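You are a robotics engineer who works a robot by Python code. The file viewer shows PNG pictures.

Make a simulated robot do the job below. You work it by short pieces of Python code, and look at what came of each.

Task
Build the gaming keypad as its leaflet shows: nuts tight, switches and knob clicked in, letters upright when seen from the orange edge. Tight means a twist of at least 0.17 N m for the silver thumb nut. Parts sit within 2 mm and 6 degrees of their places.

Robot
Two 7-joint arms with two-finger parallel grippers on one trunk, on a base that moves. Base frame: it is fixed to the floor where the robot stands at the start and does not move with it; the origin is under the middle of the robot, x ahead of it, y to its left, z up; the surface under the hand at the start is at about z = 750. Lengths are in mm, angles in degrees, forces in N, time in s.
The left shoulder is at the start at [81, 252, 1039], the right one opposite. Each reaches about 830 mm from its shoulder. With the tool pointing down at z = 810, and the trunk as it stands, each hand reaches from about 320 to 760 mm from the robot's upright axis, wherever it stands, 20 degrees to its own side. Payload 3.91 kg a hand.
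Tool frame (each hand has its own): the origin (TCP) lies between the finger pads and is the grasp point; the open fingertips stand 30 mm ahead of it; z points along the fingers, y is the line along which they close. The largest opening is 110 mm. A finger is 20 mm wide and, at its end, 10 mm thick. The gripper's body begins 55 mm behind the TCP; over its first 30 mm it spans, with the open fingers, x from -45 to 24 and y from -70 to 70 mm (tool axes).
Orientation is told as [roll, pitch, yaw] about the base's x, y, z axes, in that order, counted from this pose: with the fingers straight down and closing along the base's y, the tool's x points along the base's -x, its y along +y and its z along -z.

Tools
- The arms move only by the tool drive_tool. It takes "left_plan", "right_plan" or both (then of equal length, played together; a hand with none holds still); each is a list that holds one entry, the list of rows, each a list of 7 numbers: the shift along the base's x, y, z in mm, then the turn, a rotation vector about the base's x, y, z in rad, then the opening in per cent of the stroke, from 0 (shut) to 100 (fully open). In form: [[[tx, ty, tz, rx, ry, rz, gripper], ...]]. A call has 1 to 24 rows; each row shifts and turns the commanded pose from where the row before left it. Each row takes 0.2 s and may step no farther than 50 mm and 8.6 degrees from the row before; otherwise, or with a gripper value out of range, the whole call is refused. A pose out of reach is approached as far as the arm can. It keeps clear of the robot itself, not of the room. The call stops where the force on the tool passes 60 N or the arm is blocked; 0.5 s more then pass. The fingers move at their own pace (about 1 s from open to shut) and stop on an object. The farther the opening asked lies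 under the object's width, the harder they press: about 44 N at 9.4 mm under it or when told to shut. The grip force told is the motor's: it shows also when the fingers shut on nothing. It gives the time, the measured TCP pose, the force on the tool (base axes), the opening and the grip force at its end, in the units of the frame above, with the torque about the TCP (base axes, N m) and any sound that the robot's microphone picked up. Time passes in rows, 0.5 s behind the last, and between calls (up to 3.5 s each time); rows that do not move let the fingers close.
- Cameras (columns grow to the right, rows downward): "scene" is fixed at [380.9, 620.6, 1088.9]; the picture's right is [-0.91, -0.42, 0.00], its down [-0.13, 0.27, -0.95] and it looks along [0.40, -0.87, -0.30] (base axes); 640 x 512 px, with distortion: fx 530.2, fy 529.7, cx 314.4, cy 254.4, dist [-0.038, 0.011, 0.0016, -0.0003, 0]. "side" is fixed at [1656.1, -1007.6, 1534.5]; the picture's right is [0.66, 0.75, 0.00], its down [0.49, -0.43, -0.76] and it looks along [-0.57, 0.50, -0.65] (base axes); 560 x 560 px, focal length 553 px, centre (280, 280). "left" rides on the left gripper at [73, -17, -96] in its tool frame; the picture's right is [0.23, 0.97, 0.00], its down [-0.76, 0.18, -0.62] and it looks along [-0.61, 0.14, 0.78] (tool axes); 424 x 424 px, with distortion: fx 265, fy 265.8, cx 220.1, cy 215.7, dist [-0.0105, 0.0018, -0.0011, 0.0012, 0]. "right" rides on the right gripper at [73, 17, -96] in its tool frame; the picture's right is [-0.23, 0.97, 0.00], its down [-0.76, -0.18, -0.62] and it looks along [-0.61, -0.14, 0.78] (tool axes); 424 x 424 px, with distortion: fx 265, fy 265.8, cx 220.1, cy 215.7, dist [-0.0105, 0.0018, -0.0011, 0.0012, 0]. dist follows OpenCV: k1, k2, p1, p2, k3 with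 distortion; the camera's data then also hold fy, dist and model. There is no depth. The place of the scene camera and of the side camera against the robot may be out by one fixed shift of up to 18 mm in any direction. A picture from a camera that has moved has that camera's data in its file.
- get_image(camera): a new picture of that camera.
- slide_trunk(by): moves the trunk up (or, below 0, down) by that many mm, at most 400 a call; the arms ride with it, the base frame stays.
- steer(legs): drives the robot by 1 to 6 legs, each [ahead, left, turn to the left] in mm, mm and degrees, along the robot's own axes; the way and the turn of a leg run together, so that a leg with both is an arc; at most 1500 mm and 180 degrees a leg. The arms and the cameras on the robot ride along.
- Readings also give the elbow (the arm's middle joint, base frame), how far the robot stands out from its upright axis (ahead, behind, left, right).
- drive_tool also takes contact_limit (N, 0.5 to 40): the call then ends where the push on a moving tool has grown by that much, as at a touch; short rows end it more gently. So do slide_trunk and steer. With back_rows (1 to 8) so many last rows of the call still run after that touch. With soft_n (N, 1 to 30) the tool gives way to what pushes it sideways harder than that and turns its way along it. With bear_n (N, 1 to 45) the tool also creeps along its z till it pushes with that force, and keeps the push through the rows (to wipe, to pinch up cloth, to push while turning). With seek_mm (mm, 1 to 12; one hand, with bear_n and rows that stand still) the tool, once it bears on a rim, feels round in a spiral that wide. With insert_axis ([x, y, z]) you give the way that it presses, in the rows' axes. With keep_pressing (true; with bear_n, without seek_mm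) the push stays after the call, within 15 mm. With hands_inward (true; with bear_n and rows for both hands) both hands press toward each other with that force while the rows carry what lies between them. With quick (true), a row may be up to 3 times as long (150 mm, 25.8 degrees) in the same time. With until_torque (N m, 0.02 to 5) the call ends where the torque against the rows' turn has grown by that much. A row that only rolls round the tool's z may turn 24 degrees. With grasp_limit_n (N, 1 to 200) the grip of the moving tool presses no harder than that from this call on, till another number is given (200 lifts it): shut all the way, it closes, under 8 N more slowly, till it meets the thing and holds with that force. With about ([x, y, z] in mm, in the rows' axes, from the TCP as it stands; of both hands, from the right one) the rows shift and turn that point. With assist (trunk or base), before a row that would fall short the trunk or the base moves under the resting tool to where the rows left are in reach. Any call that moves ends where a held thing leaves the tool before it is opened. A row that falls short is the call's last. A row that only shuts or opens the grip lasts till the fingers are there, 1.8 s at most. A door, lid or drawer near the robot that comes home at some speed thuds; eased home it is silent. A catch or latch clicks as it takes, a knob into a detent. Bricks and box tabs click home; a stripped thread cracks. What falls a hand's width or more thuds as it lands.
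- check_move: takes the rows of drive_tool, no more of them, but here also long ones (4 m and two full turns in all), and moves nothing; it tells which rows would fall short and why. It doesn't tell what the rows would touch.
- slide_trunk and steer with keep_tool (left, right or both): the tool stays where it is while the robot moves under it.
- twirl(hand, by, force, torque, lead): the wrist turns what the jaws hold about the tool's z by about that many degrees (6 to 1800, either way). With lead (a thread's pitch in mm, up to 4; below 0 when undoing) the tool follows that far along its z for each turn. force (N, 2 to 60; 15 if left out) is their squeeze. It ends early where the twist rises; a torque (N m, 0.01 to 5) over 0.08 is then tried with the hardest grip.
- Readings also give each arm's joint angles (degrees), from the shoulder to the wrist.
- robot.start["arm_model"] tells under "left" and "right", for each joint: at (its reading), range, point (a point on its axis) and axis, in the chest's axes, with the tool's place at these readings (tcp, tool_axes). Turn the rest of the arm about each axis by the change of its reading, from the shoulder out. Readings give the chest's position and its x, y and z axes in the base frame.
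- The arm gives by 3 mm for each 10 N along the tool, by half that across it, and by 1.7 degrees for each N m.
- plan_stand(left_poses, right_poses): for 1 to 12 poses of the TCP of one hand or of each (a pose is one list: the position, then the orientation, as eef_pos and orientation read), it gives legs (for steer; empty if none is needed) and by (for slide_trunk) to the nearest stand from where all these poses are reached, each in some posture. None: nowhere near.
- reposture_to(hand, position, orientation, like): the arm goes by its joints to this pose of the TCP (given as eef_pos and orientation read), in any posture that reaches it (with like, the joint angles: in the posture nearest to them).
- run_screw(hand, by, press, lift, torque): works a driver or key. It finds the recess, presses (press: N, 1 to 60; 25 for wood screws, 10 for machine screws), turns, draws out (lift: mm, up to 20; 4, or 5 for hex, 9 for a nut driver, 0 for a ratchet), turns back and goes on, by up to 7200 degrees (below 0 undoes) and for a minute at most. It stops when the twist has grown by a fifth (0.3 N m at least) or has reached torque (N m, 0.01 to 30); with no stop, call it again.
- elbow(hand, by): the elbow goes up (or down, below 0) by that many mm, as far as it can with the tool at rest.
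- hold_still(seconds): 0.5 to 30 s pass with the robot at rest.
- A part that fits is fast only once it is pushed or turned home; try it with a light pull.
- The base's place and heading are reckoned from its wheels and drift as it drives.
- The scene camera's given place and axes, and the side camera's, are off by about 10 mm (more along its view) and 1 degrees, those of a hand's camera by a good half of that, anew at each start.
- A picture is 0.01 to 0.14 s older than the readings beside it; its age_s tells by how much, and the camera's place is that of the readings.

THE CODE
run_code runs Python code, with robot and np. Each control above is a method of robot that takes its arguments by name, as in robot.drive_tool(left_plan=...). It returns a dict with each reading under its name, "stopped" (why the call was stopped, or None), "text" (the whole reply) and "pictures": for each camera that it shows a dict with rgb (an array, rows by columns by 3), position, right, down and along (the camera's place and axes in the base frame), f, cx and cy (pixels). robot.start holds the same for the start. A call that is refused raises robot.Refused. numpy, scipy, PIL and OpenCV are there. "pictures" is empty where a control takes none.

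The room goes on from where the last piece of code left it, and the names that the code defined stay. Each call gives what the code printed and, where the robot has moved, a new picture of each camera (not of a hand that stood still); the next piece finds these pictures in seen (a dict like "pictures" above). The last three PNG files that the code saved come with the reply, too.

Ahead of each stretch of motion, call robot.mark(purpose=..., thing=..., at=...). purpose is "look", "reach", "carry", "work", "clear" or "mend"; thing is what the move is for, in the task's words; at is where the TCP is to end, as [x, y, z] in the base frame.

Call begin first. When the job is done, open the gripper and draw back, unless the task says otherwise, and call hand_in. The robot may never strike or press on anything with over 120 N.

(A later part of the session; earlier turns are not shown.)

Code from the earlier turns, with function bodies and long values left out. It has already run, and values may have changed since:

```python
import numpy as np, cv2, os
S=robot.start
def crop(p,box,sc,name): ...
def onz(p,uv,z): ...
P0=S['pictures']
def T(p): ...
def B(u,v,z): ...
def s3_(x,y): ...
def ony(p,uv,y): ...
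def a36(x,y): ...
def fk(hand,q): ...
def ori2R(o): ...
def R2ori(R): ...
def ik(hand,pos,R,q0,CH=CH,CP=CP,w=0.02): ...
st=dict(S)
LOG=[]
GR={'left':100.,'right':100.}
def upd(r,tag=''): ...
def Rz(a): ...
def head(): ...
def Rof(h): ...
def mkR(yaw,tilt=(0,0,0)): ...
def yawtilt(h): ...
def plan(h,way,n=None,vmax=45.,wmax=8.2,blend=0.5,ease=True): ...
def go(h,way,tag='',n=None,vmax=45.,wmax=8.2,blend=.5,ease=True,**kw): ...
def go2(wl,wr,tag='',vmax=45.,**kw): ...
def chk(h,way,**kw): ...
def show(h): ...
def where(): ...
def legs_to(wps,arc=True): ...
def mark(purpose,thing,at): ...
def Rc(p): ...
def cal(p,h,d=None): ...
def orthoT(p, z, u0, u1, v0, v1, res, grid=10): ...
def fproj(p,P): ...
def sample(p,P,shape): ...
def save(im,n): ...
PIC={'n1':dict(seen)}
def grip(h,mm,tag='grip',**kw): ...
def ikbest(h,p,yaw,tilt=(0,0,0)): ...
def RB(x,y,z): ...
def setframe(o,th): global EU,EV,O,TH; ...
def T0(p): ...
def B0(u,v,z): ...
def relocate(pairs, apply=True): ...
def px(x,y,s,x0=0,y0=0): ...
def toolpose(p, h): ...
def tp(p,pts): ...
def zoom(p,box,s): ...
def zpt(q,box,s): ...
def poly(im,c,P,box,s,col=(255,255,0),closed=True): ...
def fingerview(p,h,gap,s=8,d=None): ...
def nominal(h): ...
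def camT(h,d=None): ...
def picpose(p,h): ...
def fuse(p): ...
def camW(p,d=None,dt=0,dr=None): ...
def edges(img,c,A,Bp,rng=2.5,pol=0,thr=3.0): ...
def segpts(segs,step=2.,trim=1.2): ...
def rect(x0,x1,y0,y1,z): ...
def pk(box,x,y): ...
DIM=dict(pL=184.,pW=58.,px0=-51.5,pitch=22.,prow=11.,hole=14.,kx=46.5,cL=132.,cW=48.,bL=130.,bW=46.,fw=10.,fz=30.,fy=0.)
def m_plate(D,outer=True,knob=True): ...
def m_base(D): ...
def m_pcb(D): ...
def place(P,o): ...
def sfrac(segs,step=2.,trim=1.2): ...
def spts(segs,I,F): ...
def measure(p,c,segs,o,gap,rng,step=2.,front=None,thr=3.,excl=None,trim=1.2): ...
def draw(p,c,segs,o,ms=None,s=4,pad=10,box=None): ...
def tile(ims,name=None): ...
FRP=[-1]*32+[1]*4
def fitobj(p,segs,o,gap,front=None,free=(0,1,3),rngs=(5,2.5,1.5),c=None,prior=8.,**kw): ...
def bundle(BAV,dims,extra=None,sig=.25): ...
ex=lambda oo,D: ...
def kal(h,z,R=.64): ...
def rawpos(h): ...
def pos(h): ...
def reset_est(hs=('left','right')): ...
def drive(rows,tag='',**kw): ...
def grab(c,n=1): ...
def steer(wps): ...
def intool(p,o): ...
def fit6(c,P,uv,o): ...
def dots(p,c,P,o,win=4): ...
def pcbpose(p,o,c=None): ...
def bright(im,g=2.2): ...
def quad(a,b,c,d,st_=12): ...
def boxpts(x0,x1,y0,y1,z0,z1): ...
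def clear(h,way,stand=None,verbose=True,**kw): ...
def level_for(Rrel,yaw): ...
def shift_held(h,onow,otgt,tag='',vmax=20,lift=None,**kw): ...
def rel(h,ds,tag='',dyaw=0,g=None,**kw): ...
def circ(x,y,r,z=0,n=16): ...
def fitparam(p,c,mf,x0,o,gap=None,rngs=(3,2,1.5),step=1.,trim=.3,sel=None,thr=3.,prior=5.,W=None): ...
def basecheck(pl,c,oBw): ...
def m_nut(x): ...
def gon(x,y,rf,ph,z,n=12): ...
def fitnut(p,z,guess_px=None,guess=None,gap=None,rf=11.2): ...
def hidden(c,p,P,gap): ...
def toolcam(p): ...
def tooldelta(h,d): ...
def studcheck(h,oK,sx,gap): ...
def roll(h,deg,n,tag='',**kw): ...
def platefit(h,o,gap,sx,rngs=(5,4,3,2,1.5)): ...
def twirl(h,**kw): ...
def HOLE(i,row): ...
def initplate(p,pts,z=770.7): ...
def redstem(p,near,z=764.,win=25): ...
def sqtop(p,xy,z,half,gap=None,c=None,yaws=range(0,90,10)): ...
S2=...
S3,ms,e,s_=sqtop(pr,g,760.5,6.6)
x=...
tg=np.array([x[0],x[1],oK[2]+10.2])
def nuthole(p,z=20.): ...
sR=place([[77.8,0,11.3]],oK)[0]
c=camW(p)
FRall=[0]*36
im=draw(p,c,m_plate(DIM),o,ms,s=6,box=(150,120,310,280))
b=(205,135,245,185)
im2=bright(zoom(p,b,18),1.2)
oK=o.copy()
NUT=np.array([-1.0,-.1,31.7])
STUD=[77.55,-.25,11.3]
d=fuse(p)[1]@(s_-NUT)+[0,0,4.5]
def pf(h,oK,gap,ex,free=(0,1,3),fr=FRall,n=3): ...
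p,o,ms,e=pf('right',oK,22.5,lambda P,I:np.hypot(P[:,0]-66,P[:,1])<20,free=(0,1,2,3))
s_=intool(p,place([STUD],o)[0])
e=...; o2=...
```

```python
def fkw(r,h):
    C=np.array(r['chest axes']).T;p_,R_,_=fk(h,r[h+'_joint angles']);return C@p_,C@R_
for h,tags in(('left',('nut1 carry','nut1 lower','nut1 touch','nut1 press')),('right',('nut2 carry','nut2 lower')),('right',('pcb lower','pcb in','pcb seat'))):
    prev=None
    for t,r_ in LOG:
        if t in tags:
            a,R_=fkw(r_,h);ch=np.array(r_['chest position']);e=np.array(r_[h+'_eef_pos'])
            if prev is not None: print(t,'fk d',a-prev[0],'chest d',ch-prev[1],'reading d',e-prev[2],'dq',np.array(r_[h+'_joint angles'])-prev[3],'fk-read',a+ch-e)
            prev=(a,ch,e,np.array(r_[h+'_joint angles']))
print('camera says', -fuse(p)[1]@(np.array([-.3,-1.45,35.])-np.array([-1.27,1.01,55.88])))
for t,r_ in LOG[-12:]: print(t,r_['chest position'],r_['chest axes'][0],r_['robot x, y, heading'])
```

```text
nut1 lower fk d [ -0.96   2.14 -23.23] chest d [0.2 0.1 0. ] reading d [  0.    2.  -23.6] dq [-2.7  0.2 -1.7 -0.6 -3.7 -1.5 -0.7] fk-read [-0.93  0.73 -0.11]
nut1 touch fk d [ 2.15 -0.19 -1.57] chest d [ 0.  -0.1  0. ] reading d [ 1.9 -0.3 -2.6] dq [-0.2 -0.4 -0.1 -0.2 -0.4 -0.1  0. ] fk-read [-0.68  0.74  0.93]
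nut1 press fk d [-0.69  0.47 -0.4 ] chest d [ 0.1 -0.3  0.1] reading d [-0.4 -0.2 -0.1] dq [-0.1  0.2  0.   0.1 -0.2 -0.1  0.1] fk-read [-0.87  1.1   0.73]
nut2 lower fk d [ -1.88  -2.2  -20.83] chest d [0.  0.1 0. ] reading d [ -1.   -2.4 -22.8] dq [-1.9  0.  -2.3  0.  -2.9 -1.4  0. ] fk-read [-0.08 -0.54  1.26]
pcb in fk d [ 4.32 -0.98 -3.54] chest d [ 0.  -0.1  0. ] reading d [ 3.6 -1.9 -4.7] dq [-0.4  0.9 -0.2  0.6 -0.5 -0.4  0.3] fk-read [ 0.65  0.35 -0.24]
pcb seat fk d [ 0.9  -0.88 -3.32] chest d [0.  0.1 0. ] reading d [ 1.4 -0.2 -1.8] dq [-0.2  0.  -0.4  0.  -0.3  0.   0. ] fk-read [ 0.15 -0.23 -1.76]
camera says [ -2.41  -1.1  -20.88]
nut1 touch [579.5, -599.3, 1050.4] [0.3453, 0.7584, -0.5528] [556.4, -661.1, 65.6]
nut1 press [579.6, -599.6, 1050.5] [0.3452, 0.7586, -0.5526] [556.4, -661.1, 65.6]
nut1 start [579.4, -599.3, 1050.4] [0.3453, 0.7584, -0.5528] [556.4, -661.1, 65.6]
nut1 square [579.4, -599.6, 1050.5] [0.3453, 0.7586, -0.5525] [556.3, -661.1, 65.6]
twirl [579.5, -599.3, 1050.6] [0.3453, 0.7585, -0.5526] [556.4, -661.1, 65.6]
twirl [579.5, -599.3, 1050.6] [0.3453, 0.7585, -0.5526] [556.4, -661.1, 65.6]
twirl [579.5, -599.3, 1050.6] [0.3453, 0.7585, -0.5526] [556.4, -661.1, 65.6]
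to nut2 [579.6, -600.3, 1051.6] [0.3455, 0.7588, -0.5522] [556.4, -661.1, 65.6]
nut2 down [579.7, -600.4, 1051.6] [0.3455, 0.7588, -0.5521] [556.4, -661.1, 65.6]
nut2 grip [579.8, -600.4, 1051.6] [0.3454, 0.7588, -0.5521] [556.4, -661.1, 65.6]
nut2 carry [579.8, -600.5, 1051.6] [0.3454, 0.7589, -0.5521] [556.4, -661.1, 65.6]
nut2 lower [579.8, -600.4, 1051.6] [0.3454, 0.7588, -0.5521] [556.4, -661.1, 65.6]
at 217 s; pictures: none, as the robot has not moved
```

```python
d=fuse(p)[1]@(np.array([-.4,-1.45,0])-[-1.0,-.1,0])*.75
r=rel('right',[[d[0],d[1],-1]]+[[0,0,-1]]*4+[[0,0,-1.5]]*8,'nut2 touch',contact_limit=4);show('right')
p,o,ms,e=pf('right',o,22.5,lambda P,I:np.hypot(P[:,0]-66,P[:,1])<20,free=(0,1,2,3));s_=intool(p,place([STUD],o)[0]);print(T(o[:3]),o[3],e,'stud in tool',s_)
def roll(h,deg,n,tag='',dz=0.,g=None,**kw):
    gg=GR[h] if g is None else g/1.1
    return drive({h:[[0,0,float(dz/n),0,0,float(-np.radians(deg/n)),float(gg)]]*n},tag,**kw)
mark('work','silver thumb nut',sR+[0,0,22])
r=roll('right',270,15,'nut2 start',bear_n=6);show('right')
p=grab('right',3);PIC['nut2_b']=p;c=camW(p)
o,ms,e=fitobj(p,m_plate(DIM),np.r_[o[:2],771.5,o[3]],22.5,FRP,free=(0,1,2,3),rngs=(5,4,3,2,1.5),excl=lambda P,I:np.hypot(P[:,0]-78,P[:,1])<20)
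print('plate',T(o[:3]),o[3],e,len(ms[0]),intool(p,place([STUD],o)[0]),nuthole(p))
save(draw(p,c,m_plate(DIM),o,ms,s=4,box=(100,60,424,290)),'a.png')
```

```text
STOPPED: stopped in row 7 (right hand): the force on the tool changed by as much as was asked; the commanded pose now lies on the row's line, as far along as the tool got
right uvz [430.59  76.89 813.13] yaw 136.5 tilt [0.07 0.07] F [-0.1, 0.7, 0.3] Tq [-0.05, 0.02, -0.01] gap 22.5 grip 43.9 q [113.3, 11.2, -88.2, 120.2, -98.9, 94.9, -142.6] elbow [732.74 143.23 983.  ]
[357.28 101.66 772.19] -43.60557284369777 0.1730514405023521 stud in tool [ 0.39  0.58 30.01]
right uvz [428.14  75.55 804.75] yaw -134.0 tilt [-0.    0.14] F [-5.1, -1.9, 4.9] Tq [-0.06, -0.05, 0.02] gap 22.5 grip 43.6 q [90.8, 7.4, -70.9, 119.9, -113.7, 116.5, 120.7] elbow [708.98 106.44 865.8 ]
plate [355.78 101.43 771.43] -43.29311781799635 0.16152760676828007 167 [ 0.71 -0.29 22.16] (array([-1.13, -0.13,  3.35]), np.float64(0.07624954980537844))
at 222 s; pictures: scene, right, side, a.png
```

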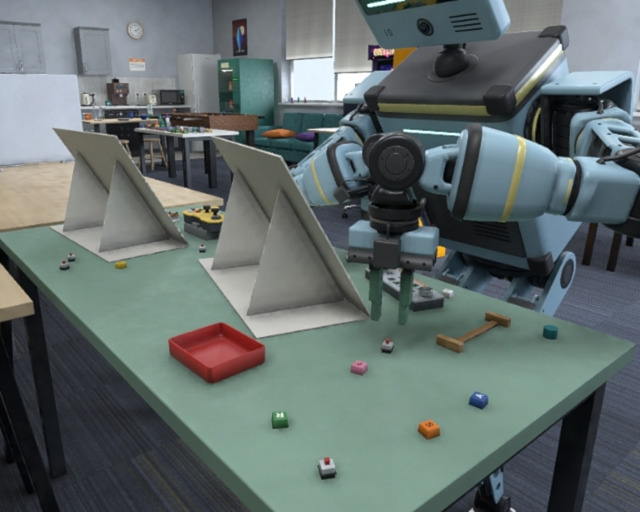

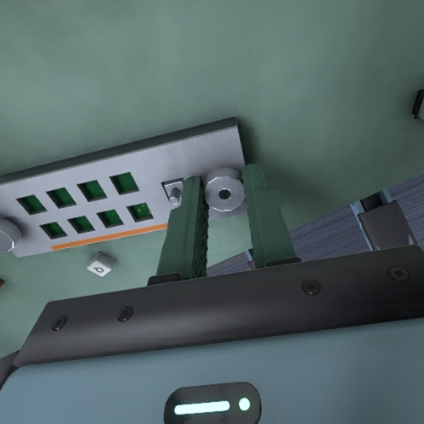

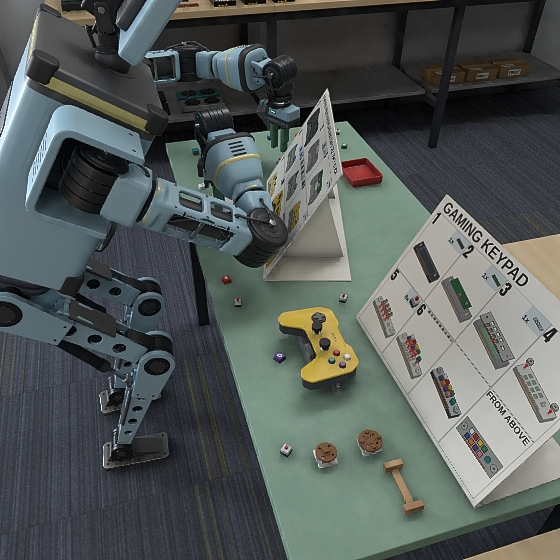

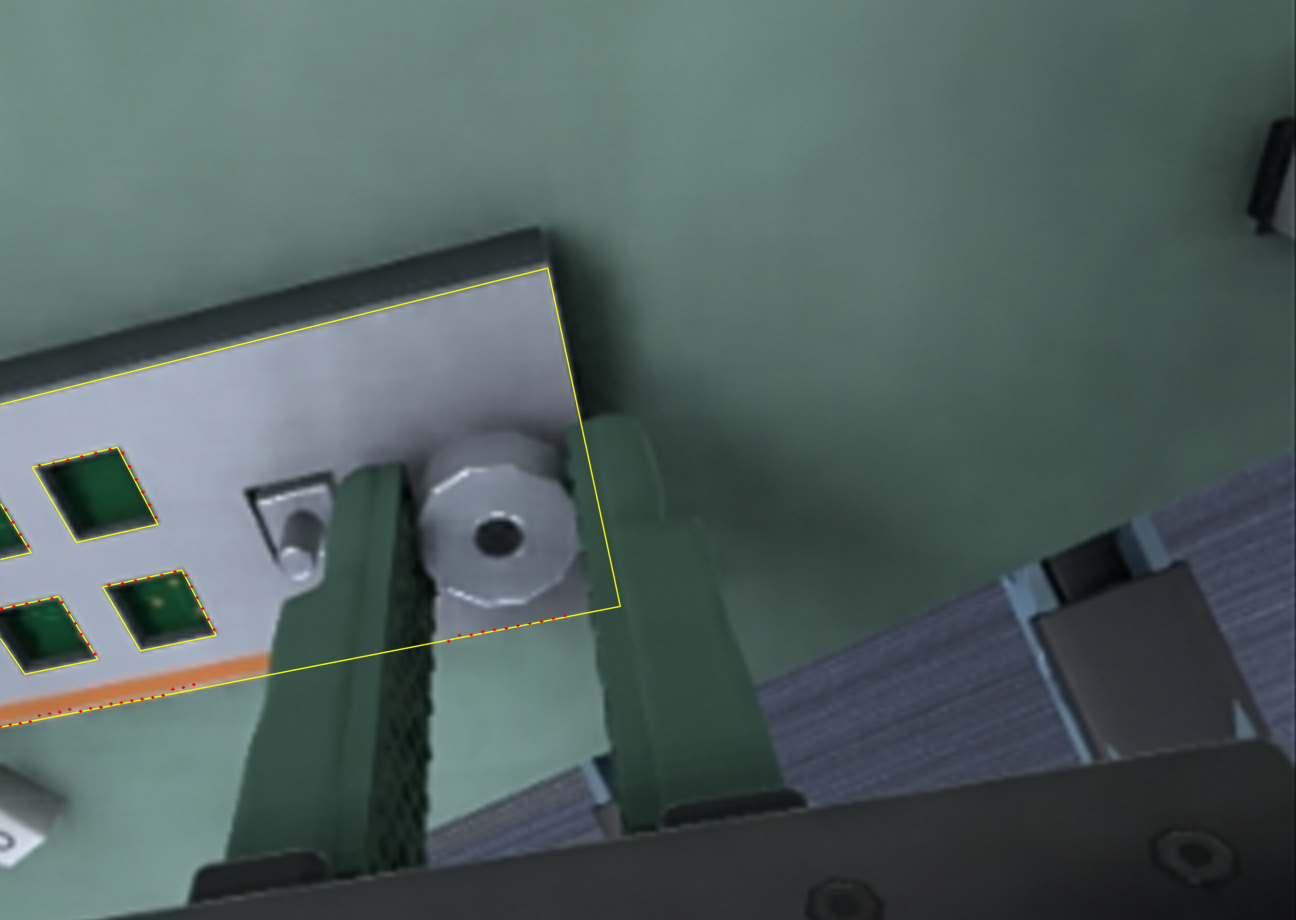

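```python
ps=grab('side',2);pc=grab('scene',2)
def shiftof(a,b,box):
    x0,y0,x1,y1=box;f=lambda im:cv2.cvtColor(im[y0:y1,x0:x1],cv2.COLOR_RGB2GRAY).astype(np.float32)
    A,Bq=f(a),f(b);W=np.eye(2,3,dtype=np.float32);cv2.findTransformECC(A,Bq,W,cv2.MOTION_TRANSLATION);return W[:,2]
print('leaflet shift px',shiftof(P0['side']['rgb'],ps['rgb'],(300,215,360,290)),shiftof(P0['scene']['rgb'],pc['rgb'],(195,240,290,320)))
crop(ps,(220,180,330,290),8,'a.png')
r=grip('right',32,'nut2 open')
mark('mend','elbow clear of the leaflet',pos('right'))
r=upd(robot.elbow(hand='right',by=190),'elbow');reset_est(['right']);print(r['stopped']);show('right')
p=grab('right',3);c=camW(p)
o,ms,e=fitobj(p,m_plate(DIM),o,32,FRP,free=(0,1,2,3),rngs=(5,4,3,2,1.5),excl=lambda P,I:np.hypot(P[:,0]-78,P[:,1])<20)
print('plate',T(o[:3]),o[3],e,len(ms[0]),intool(p,place([STUD],o)[0]),nuthole(p,17))
```

```text
leaflet shift px [0.03 0.14] [0.05 0.  ]
None
right uvz [429.05  76.41 806.  ] yaw -133.8 tilt [-0.14 -0.  ] F [0.9, 0.5, -0.3] Tq [0.0, -0.01, -0.01] gap 31.5 grip 0.1 q [127.9, 9.7, -101.5, 120.0, -91.7, 78.5, 129.2] elbow [ 725.53  150.83 1059.2 ]
plate [355.97 101.33 772.25] -43.317407225683674 0.16127131197094183 165 [ 0.66 -0.36 22.37] (array([0.93, 0.26, 3.28]), np.float64(0.0484589381310052))
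at 225 s; pictures: scene, right, side, a.png
```

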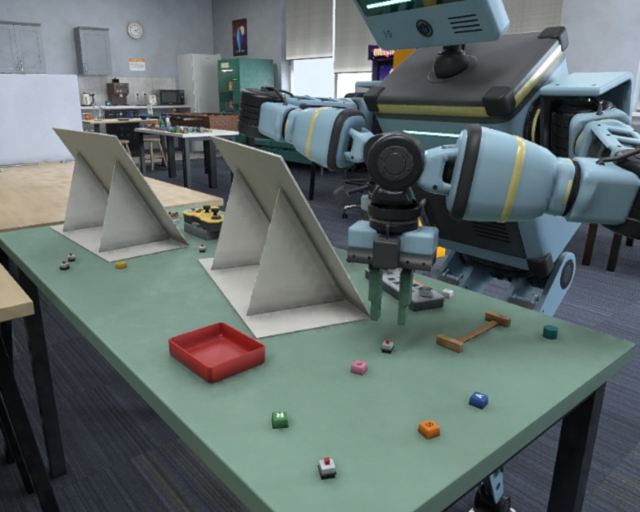

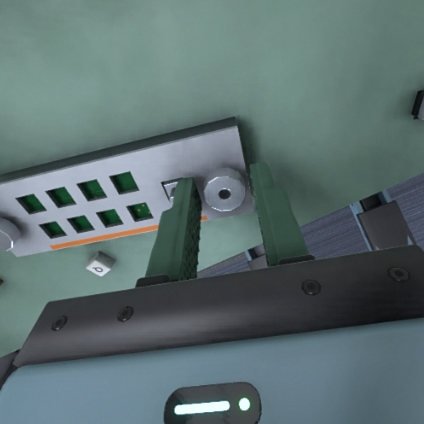

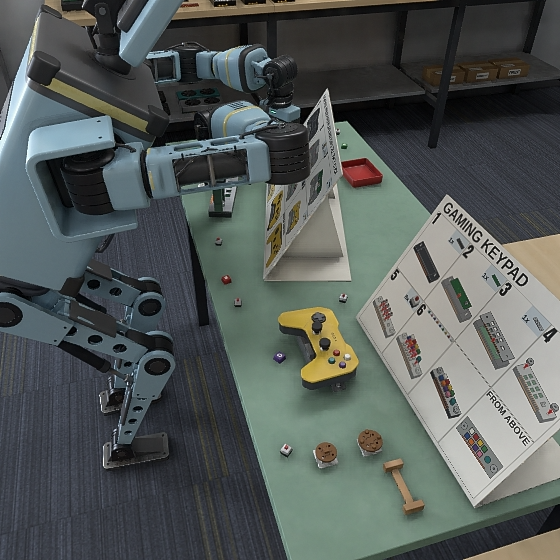

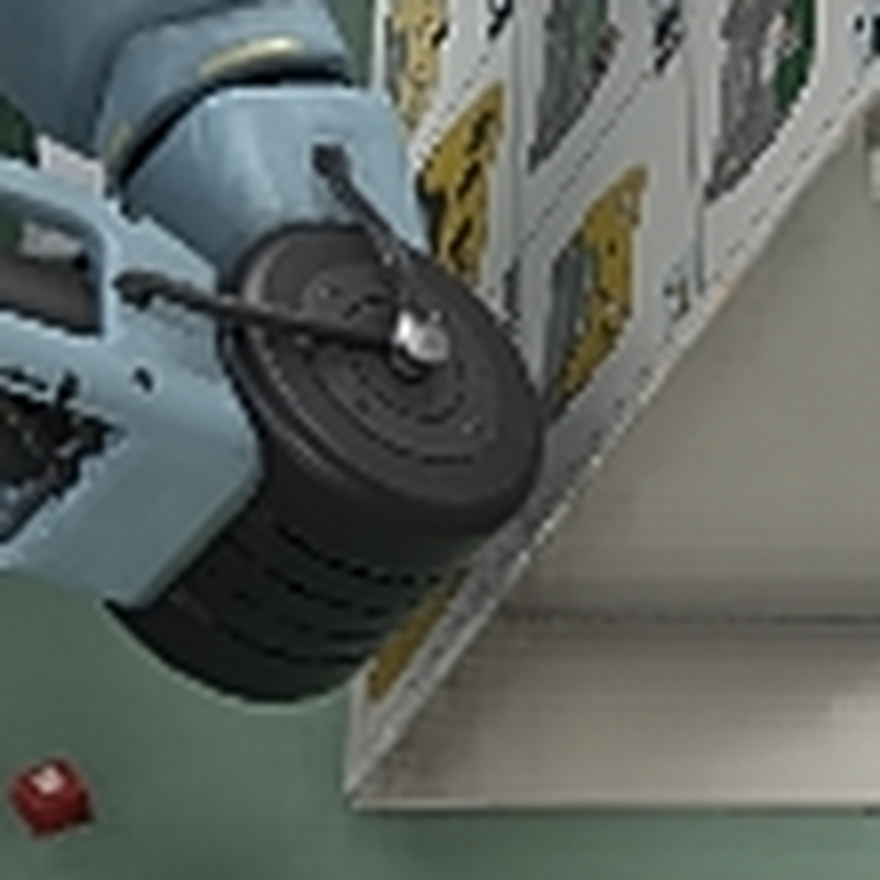

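```python
mark('work','silver thumb nut',sR+[0,0,22])
TURN=0
def stroke(deg,q7start=-152,fast=21,limit=.12,dzback=None):
    global TURN
    h='right';back=q7start-st['right_joint angles'][6];n=int(np.ceil(abs(back)/23.5))
    r=roll(h,back,n,'nut2 back',dz=deg/360 if dzback is None else dzback,g=29)
    if r['stopped']:return r
    r=grip(h,17,'nut2 regrip');y0=yawtilt(h)[0]
    r=roll(h,deg,int(np.ceil(deg/fast)),'nut2 turn',dz=-deg/360,until_torque=limit);TURN+=y0-yawtilt(h)[0]
    print('turned',round(TURN),'elbow',T(st['right_elbow']).round(),'F',st['right_force'],'Tq',st['right_ft_torque'],'grip',st['right_grip_force'],'tcp',T(pos(h)),'tilt',yawtilt(h)[1][:2],'q7',st['right_joint angles'][6])
    return r
r=stroke(240,dzback=0)
p=grab('right',3);c=camW(p)
o,ms,e=fitobj(p,m_plate(DIM),o,22.5,FRP,free=(0,1,2,3),rngs=(5,4,3,2,1.5),excl=lambda P,I:np.hypot(P[:,0]-78,P[:,1])<20)
print('plate',T(o[:3]),o[3],e,len(ms[0]),intool(p,place([STUD],o)[0]),nuthole(p,17))
```

```text
turned 240 elbow [ 724.  150. 1061.] F [0.8, 2.7, -1.3] Tq [-0.02, 0.03, -0.03] grip 26.3 tcp [430.78  77.42 802.11] tilt [ 0.09 -0.3 ] q7 87.9
plate [358.37 101.35 772.05] -43.34183445841316 0.16021518433747872 146 [-1.56 -0.   19.23] (array([-2.84, -0.13,  3.27]), np.float64(0.09965826623733151))
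at 231 s; pictures: scene, right, side
```

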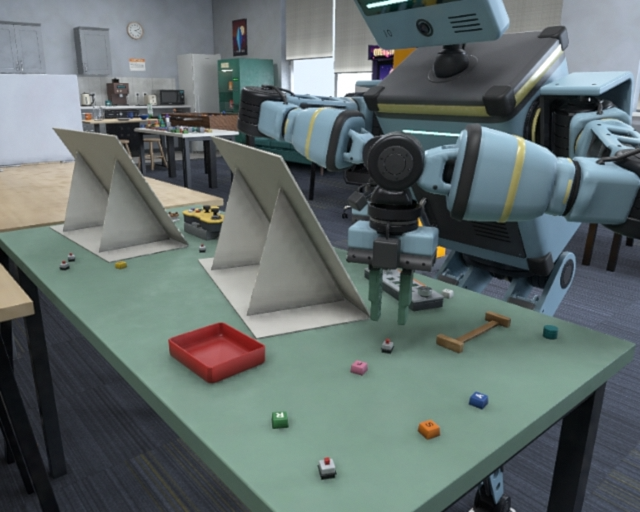

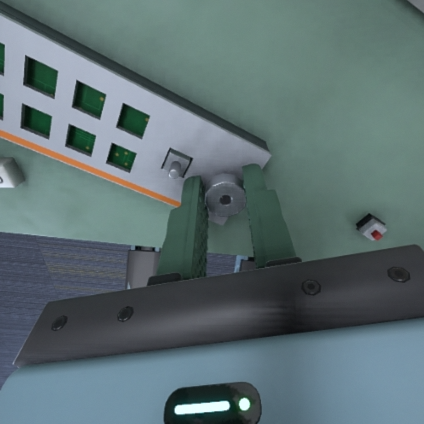

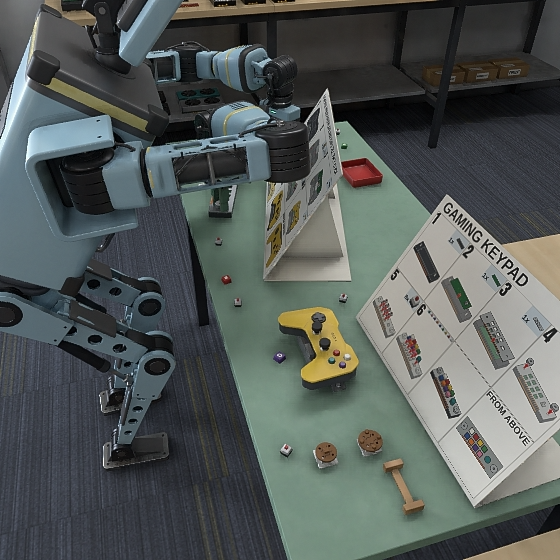

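```python
def stroke(deg,q7start=-152,fast=21,limit=.12,dzback=None,shift=(0,0)):
    global TURN
    h='right';back=q7start-st['right_joint angles'][6];n=int(np.ceil(abs(back)/23.5))
    rows=[[0,0,0,0,0,float(-np.radians(back/n)),29/1.1] for _ in range(n)]
    rows=[[0,0,0,0,0,0,29/1.1]]+rows+[[float(shift[0]),float(shift[1]),float(deg/360 if dzback is None else dzback),0,0,0,29/1.1]]*0
    rows[0][:3]=[0,0,0];rows.insert(1,[float(shift[0]),float(shift[1]),float(deg/360 if dzback is None else dzback),0,0,0,29/1.1])
    r=drive({h:rows+[[0,0,0,0,0,0,17/1.1]]},'nut2 back')
    if r['stopped']:return r
    if st['right_grip_force']<10: r=grip(h,17,'nut2 regrip')
    y0=yawtilt(h)[0]
    r=roll(h,deg,int(np.ceil(deg/fast)),'nut2 turn',dz=-deg/360,until_torque=limit);TURN+=y0-yawtilt(h)[0]
    print('turned',round(TURN),'elbow',T(st['right_elbow']).round(),'F',st['right_force'],'Tq',st['right_ft_torque'],'grip',st['right_grip_force'],'tcp',T(pos(h)),'tilt',yawtilt(h)[1][:2],'q7',st['right_joint angles'][6])
    return r
def look2():
    global p,o
    p=grab('right',2)
    o,ms,e=fitobj(p,m_plate(DIM),o,22.5,FRP,free=(0,1,2,3),rngs=(5,4,3,2,1.5),excl=lambda P,I:np.hypot(P[:,0]-78,P[:,1])<20)
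    s=intool(p,place([STUD],o)[0]);print('plate',T(o[:3]),round(o[3],2),round(e,2),len(ms[0]),'stud in tool',s,nuthole(p,19)[0]);return s
d=Rof('right')@np.array([-1.2,0,0])
r=stroke(240,dzback=3.0,shift=d[:2]);s_=look2()
for i in range(2):
    if r['stopped'] or not(20<s_[2]<25) or st['right_elbow'][2]<1000:break
    r=stroke(240);s_=look2()
save(bright(zoom(p,(190,160,265,235),9),1.5),'a.png')
```

```text
turned 480 elbow [ 724.  152. 1062.] F [0.3, 1.0, 1.0] Tq [0.01, 0.0, -0.01] grip 26.5 tcp [430.46  75.89 802.99] tilt [ 0.1 -0.1] q7 88.4
plate [358.07 100.74 771.67] -43.88 0.14 146 stud in tool [-0.88 -0.12 20.82] [-2.01 -0.11  3.27]
turned 721 elbow [ 722.  150. 1059.] F [-0.1, 0.0, 0.3] Tq [0.05, -0.04, -0.02] grip 20.8 tcp [430.25  75.51 802.41] tilt [ 0.1 -0.1] q7 88.1
plate [357.38 101.19 771.57] -43.61 0.16 138 stud in tool [ 0.33  0.02 20.31] [-0.57 -0.06  3.28]
turned 961 elbow [ 724.  153. 1057.] F [-3.1, 0.8, 2.9] Tq [0.04, 0.11, 0.0] grip 25.3 tcp [430.26  77.39 804.  ] tilt [0.  0.1] q7 87.6
plate [357.75 102.02 771.53] -43.88 0.16 149 stud in tool [-1.16 -0.16 21.19] [-1.01  0.09  3.31]
at 251 s; pictures: scene, side, a.png
```

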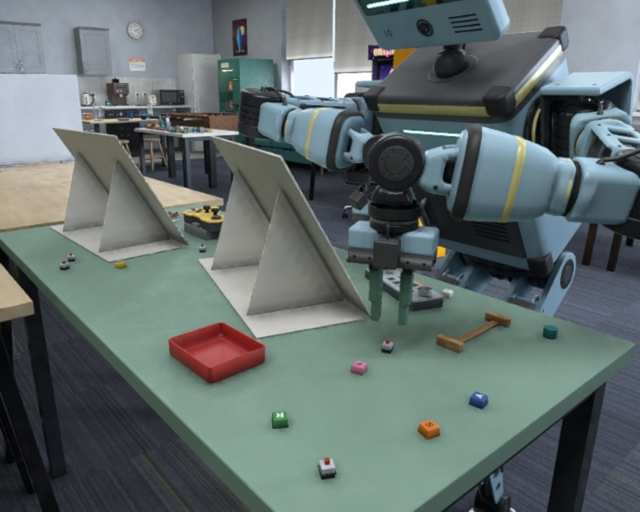

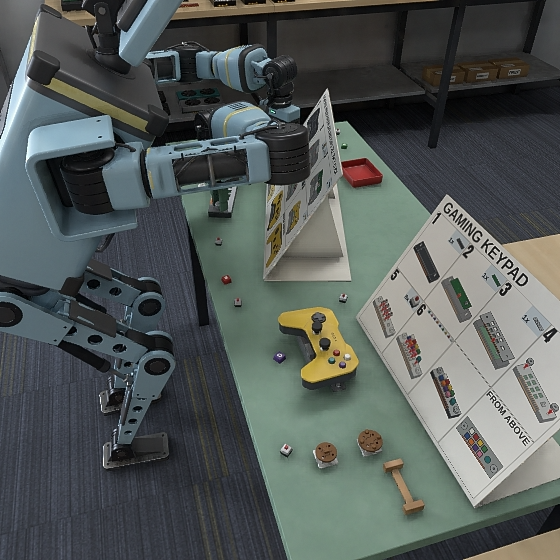

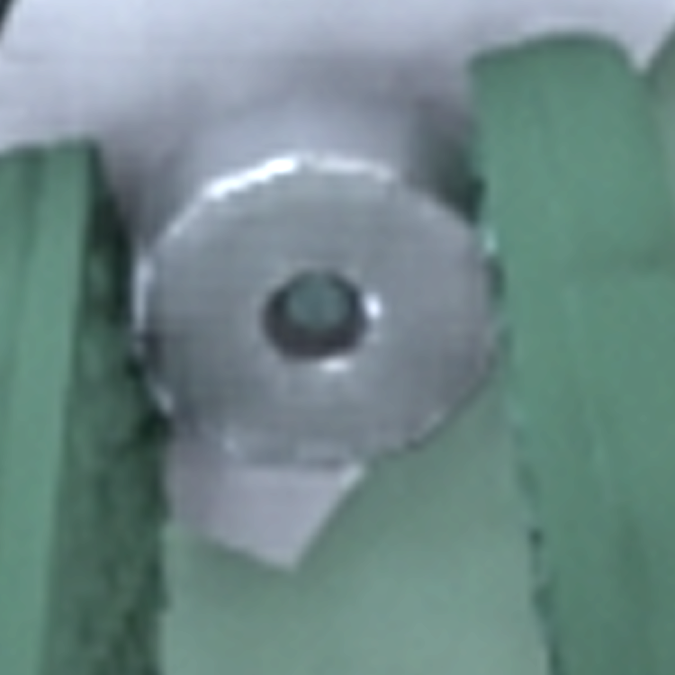

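```python
r=stroke(240,fast=10,limit=.12,dzback=1.2);print(r['stopped']);s_=look2()
save(bright(zoom(p,(190,160,265,235),9),1.5),'a.png')
```

```text
turned 1201 elbow [ 722.  151. 1056.] F [0.5, -0.5, 0.6] Tq [0.0, -0.06, 0.0] grip 26.1 tcp [432.15  75.34 804.55] tilt [-0.12 -0.4 ] q7 88.0
None
plate [359.27 100.4  772.52] -43.78 0.11 141 stud in tool [-1.01 -0.06 20.06] [-1.31  0.02  3.32]
at 261 s; pictures: scene, side, a.png
```

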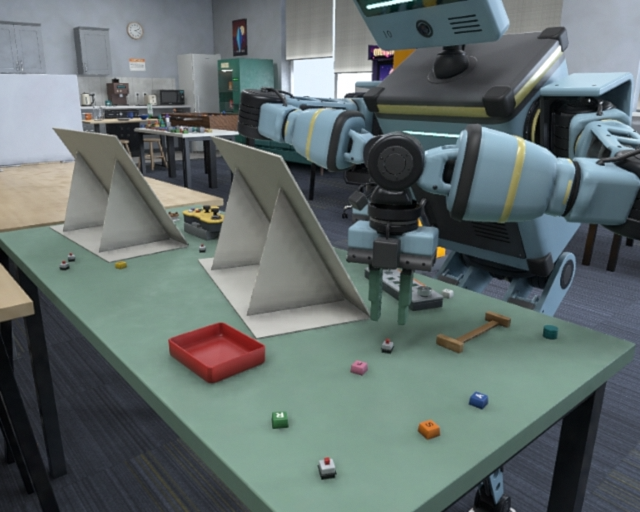

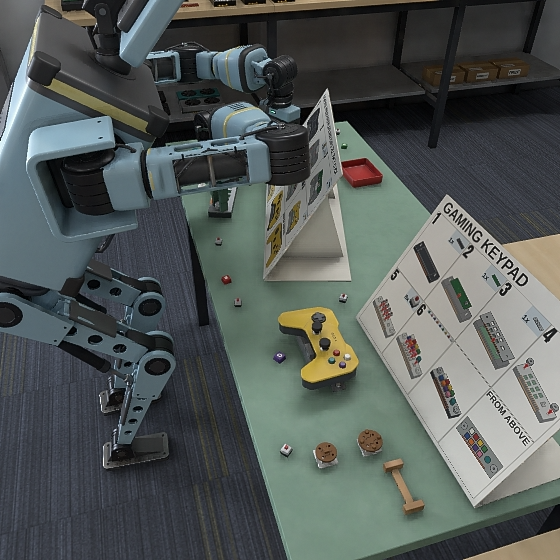

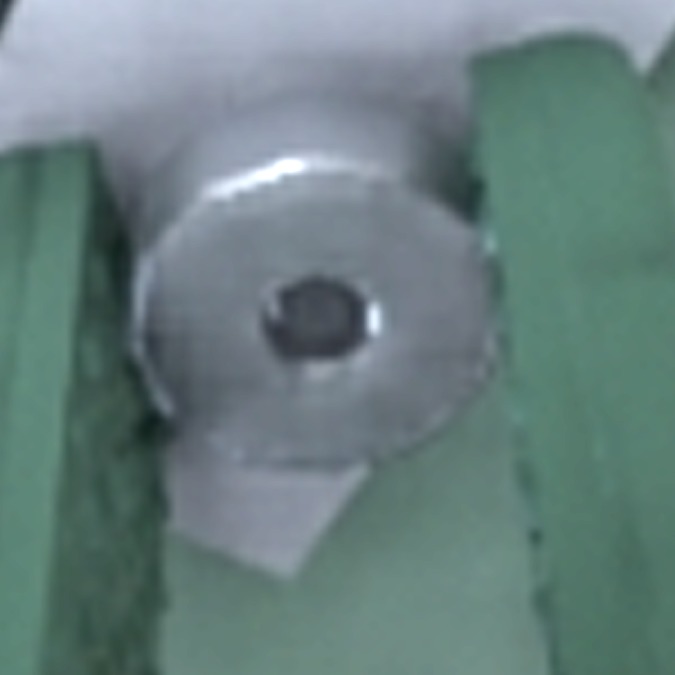

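```python
r=stroke(168,q7start=-90,fast=7,limit=.24,dzback=1.0);print(r['stopped']);print({k:v for k,v in r.items() if k not in S});s_=look2()
save(bright(zoom(p,(190,160,265,235),9),1.5),'a.png')
```

```text
turned 1369 elbow [ 724.  149. 1057.] F [-0.5, 0.3, 0.3] Tq [-0.02, -0.01, 0.02] grip 24.2 tcp [430.54  76.75 804.4 ] tilt [0.09 0.11] q7 77.9
None
{"right joints allow a turn about the tool's z of": [90.0, -250.0], 'stops so far': 2}
plate [357.87 101.98 771.85] -44.17 0.13 133 stud in tool [-0.9  -0.07 21.95] [0.39 0.31 3.24]
at 271 s; pictures: scene, right, side, a.png
```

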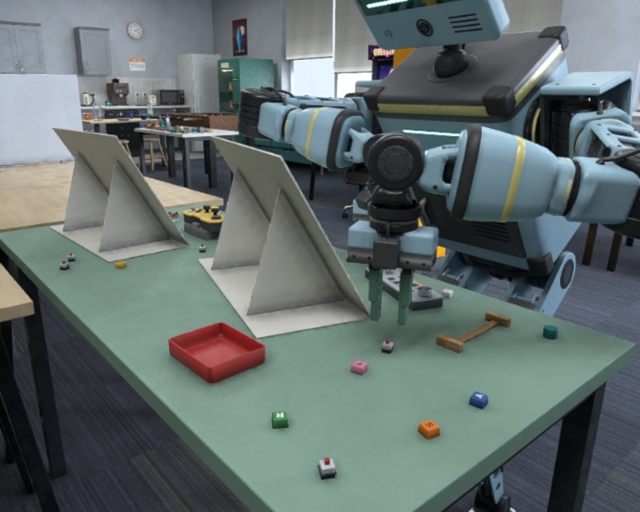

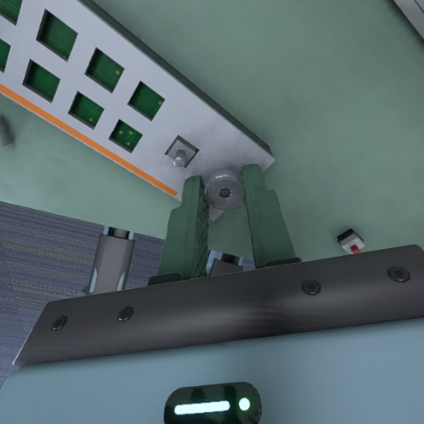

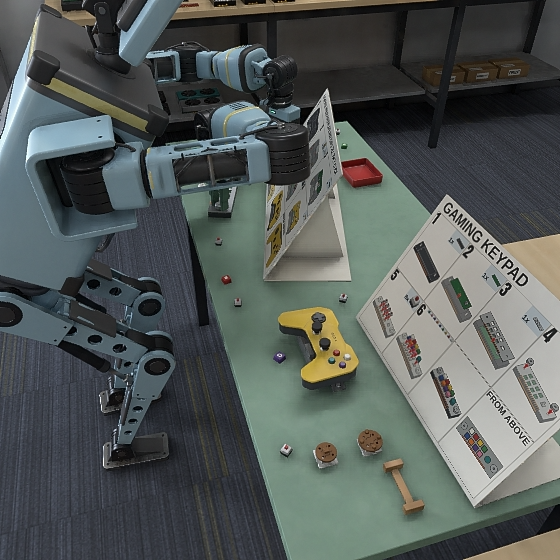

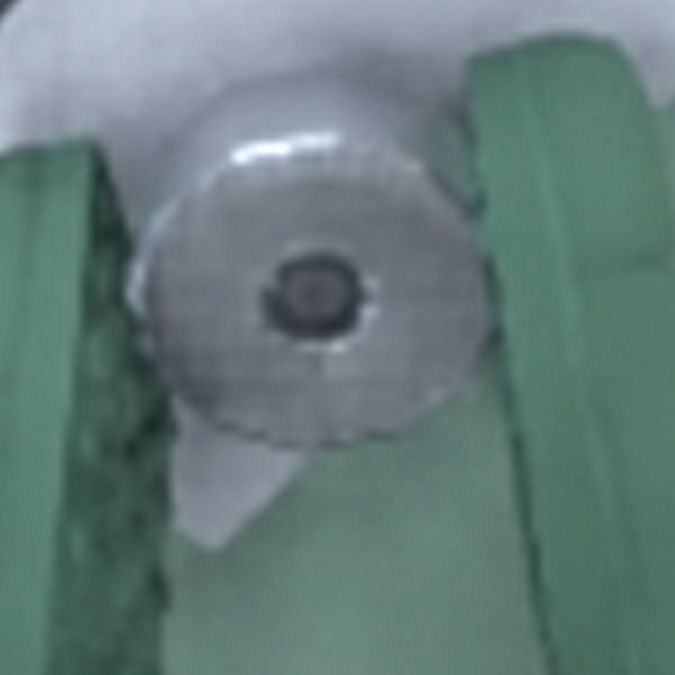

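```python
r=stroke(144,q7start=-70,fast=6,limit=.24,dzback=0.2);print(r['stopped']);print({k:v for k,v in r.items() if k not in S});s_=look2()
save(bright(zoom(p,(190,160,265,235),9),1.5),'a.png')
```

```text
STOPPED: stopped in row 7 (right hand): the torque grew by the amount asked; the commanded pose is now the measured one
turned 1401 elbow [ 722.  152. 1062.] F [0.4, 0.1, -0.2] Tq [-0.01, -0.03, -0.15] grip 19.0 tcp [430.74  76.31 804.7 ] tilt [ 0.11 -0.17] q7 -38.2
stopped in row 7 (right hand): the torque grew by the amount asked; the commanded pose is now the measured one
{"right joints allow a turn about the tool's z of": [210.0, -130.0], 'stops so far': 2, 'stopped in row 7 (right hand)': 'the torque grew by the amount asked; the commanded pose is now the measured one'}
plate [357.98 103.61 770.14] -44.23 0.11 128 stud in tool [-0.69  0.25 23.71] [1.15 0.47 3.23]
at 276 s; pictures: scene, right, side, a.png
```

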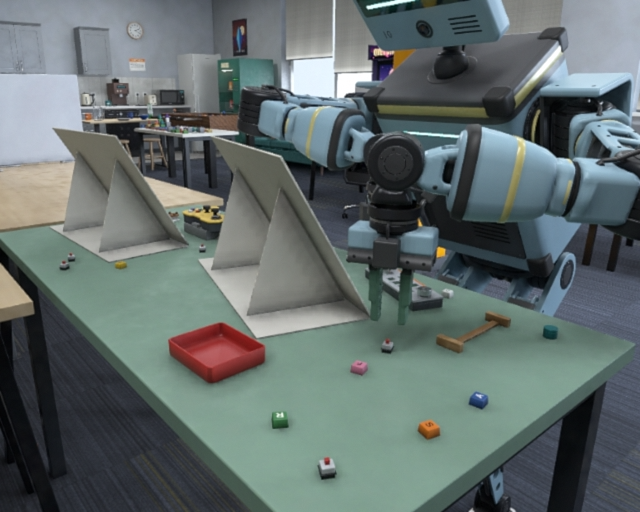

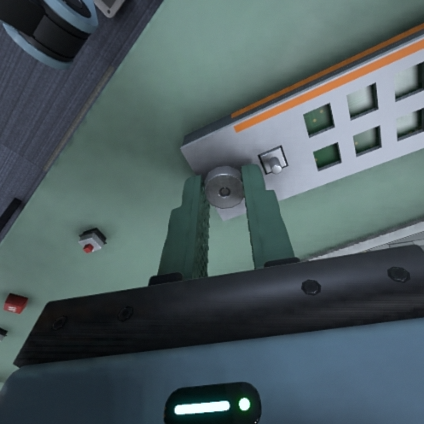

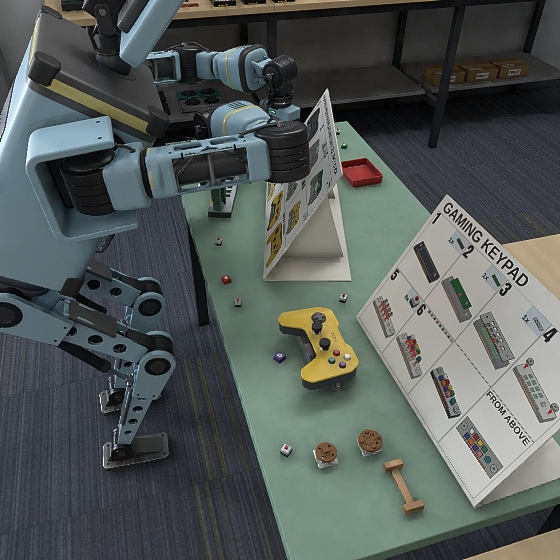

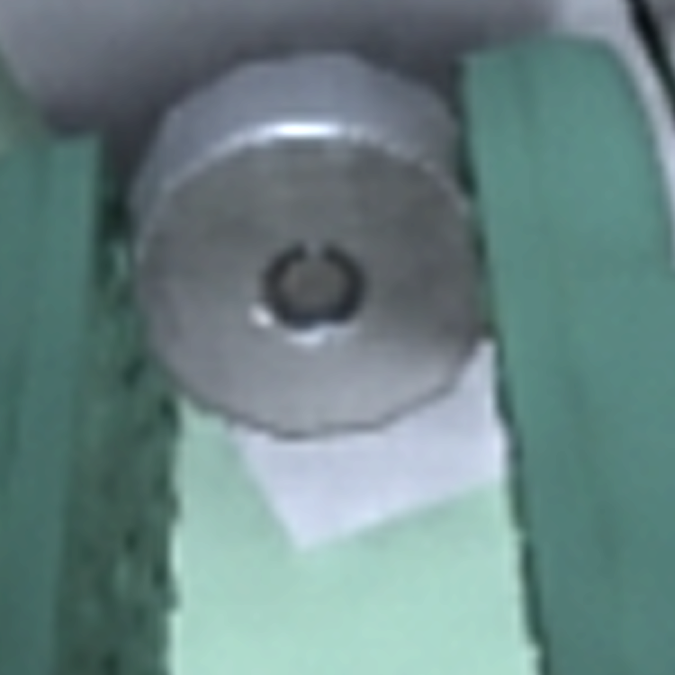

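```python
for i in range(6):
    r=drive({'right':[[0,0,0,0,0,float(-np.radians(1.0)),10/1.1]]*3+[[0,0,0,0,0,0,10/1.1]]*2},'nut2 tighten')
    tz=st['right_ft_torque'][2];print(i,'Tq',st['right_ft_torque'],'yaw',round(yawtilt('right')[0],1),'grip',st['right_grip_force'],{k:v for k,v in r.items() if 'mean' in k and 'right' in k})
    if tz>.25:break
s_=look2()
```

```text
0 Tq [0.15, 0.08, 0.28] yaw 31.5 grip 42.0 {'right_mean force': [-0.5, -0.2, 0.06]}
plate [358.29 103.84 770.44] -44.97 0.12 127 stud in tool [-0.74  0.26 23.79] [1.19 0.47 3.24]
at 277 s; pictures: scene, side
```

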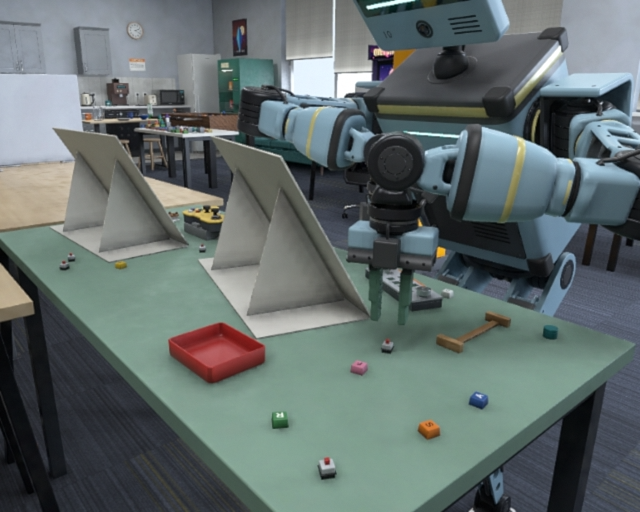

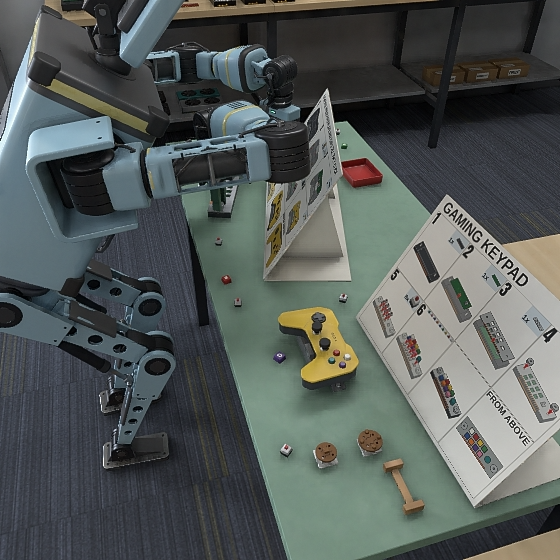

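```python
oK=np.r_[o[:2],771.3,o[3]]
mark('clear','silver thumb nut',S3[:3]+[0,0,66])
r=grip('right',28.5,'nut2 release')
mark('reach','switch',S3[:3]+[0,0,26])
r=go('right',[dict(d=[0,0,30],r=20),dict(p=S3[:3]+[0,0,66],yaw=41.7,tilt=(0,0,0),g=26)],'to s3',vmax=35);show('right')
pl=grab('left',4);pr=grab('right',4);PIC['s2_pre']=pl;PIC['s3_pre']=pr
ims=[]
for p,Sx in((pl,S2),(pr,S3)):
    q=redstem(p,Sx);g=onz(camW(p),q,763.5);o_,ms,e,s_=sqtop(p,g,761,6.3);print(T(o_[:3]),o_[3]%90,e)
    b=(int(q[0])-22,int(q[1])-28,int(q[0])+22,int(q[1])+16);ims.append(bright(zoom(p,b,19),1.15));print(b)
tile(ims,'a.png')
```

```text
right uvz [549.69  48.12 827.39] yaw 41.7 tilt [0.22 0.2 ] F [0.0, 0.5, 0.0] Tq [0.02, 0.03, -0.04] gap 25.9 grip 0.1 q [131.4, 32.1, -102.3, 140.9, -92.3, 79.6, -47.8] elbow [ 845.73  112.72 1071.8 ]
[211.15 294.61 761.  ] 5.992262832902472 0.14609267680917648
(197, 118, 241, 162)
[550.08  48.08 761.  ] 40.600915135453626 0.2741569735854266
(200, 130, 244, 174)
at 279 s; pictures: scene, right, side, a.png
```

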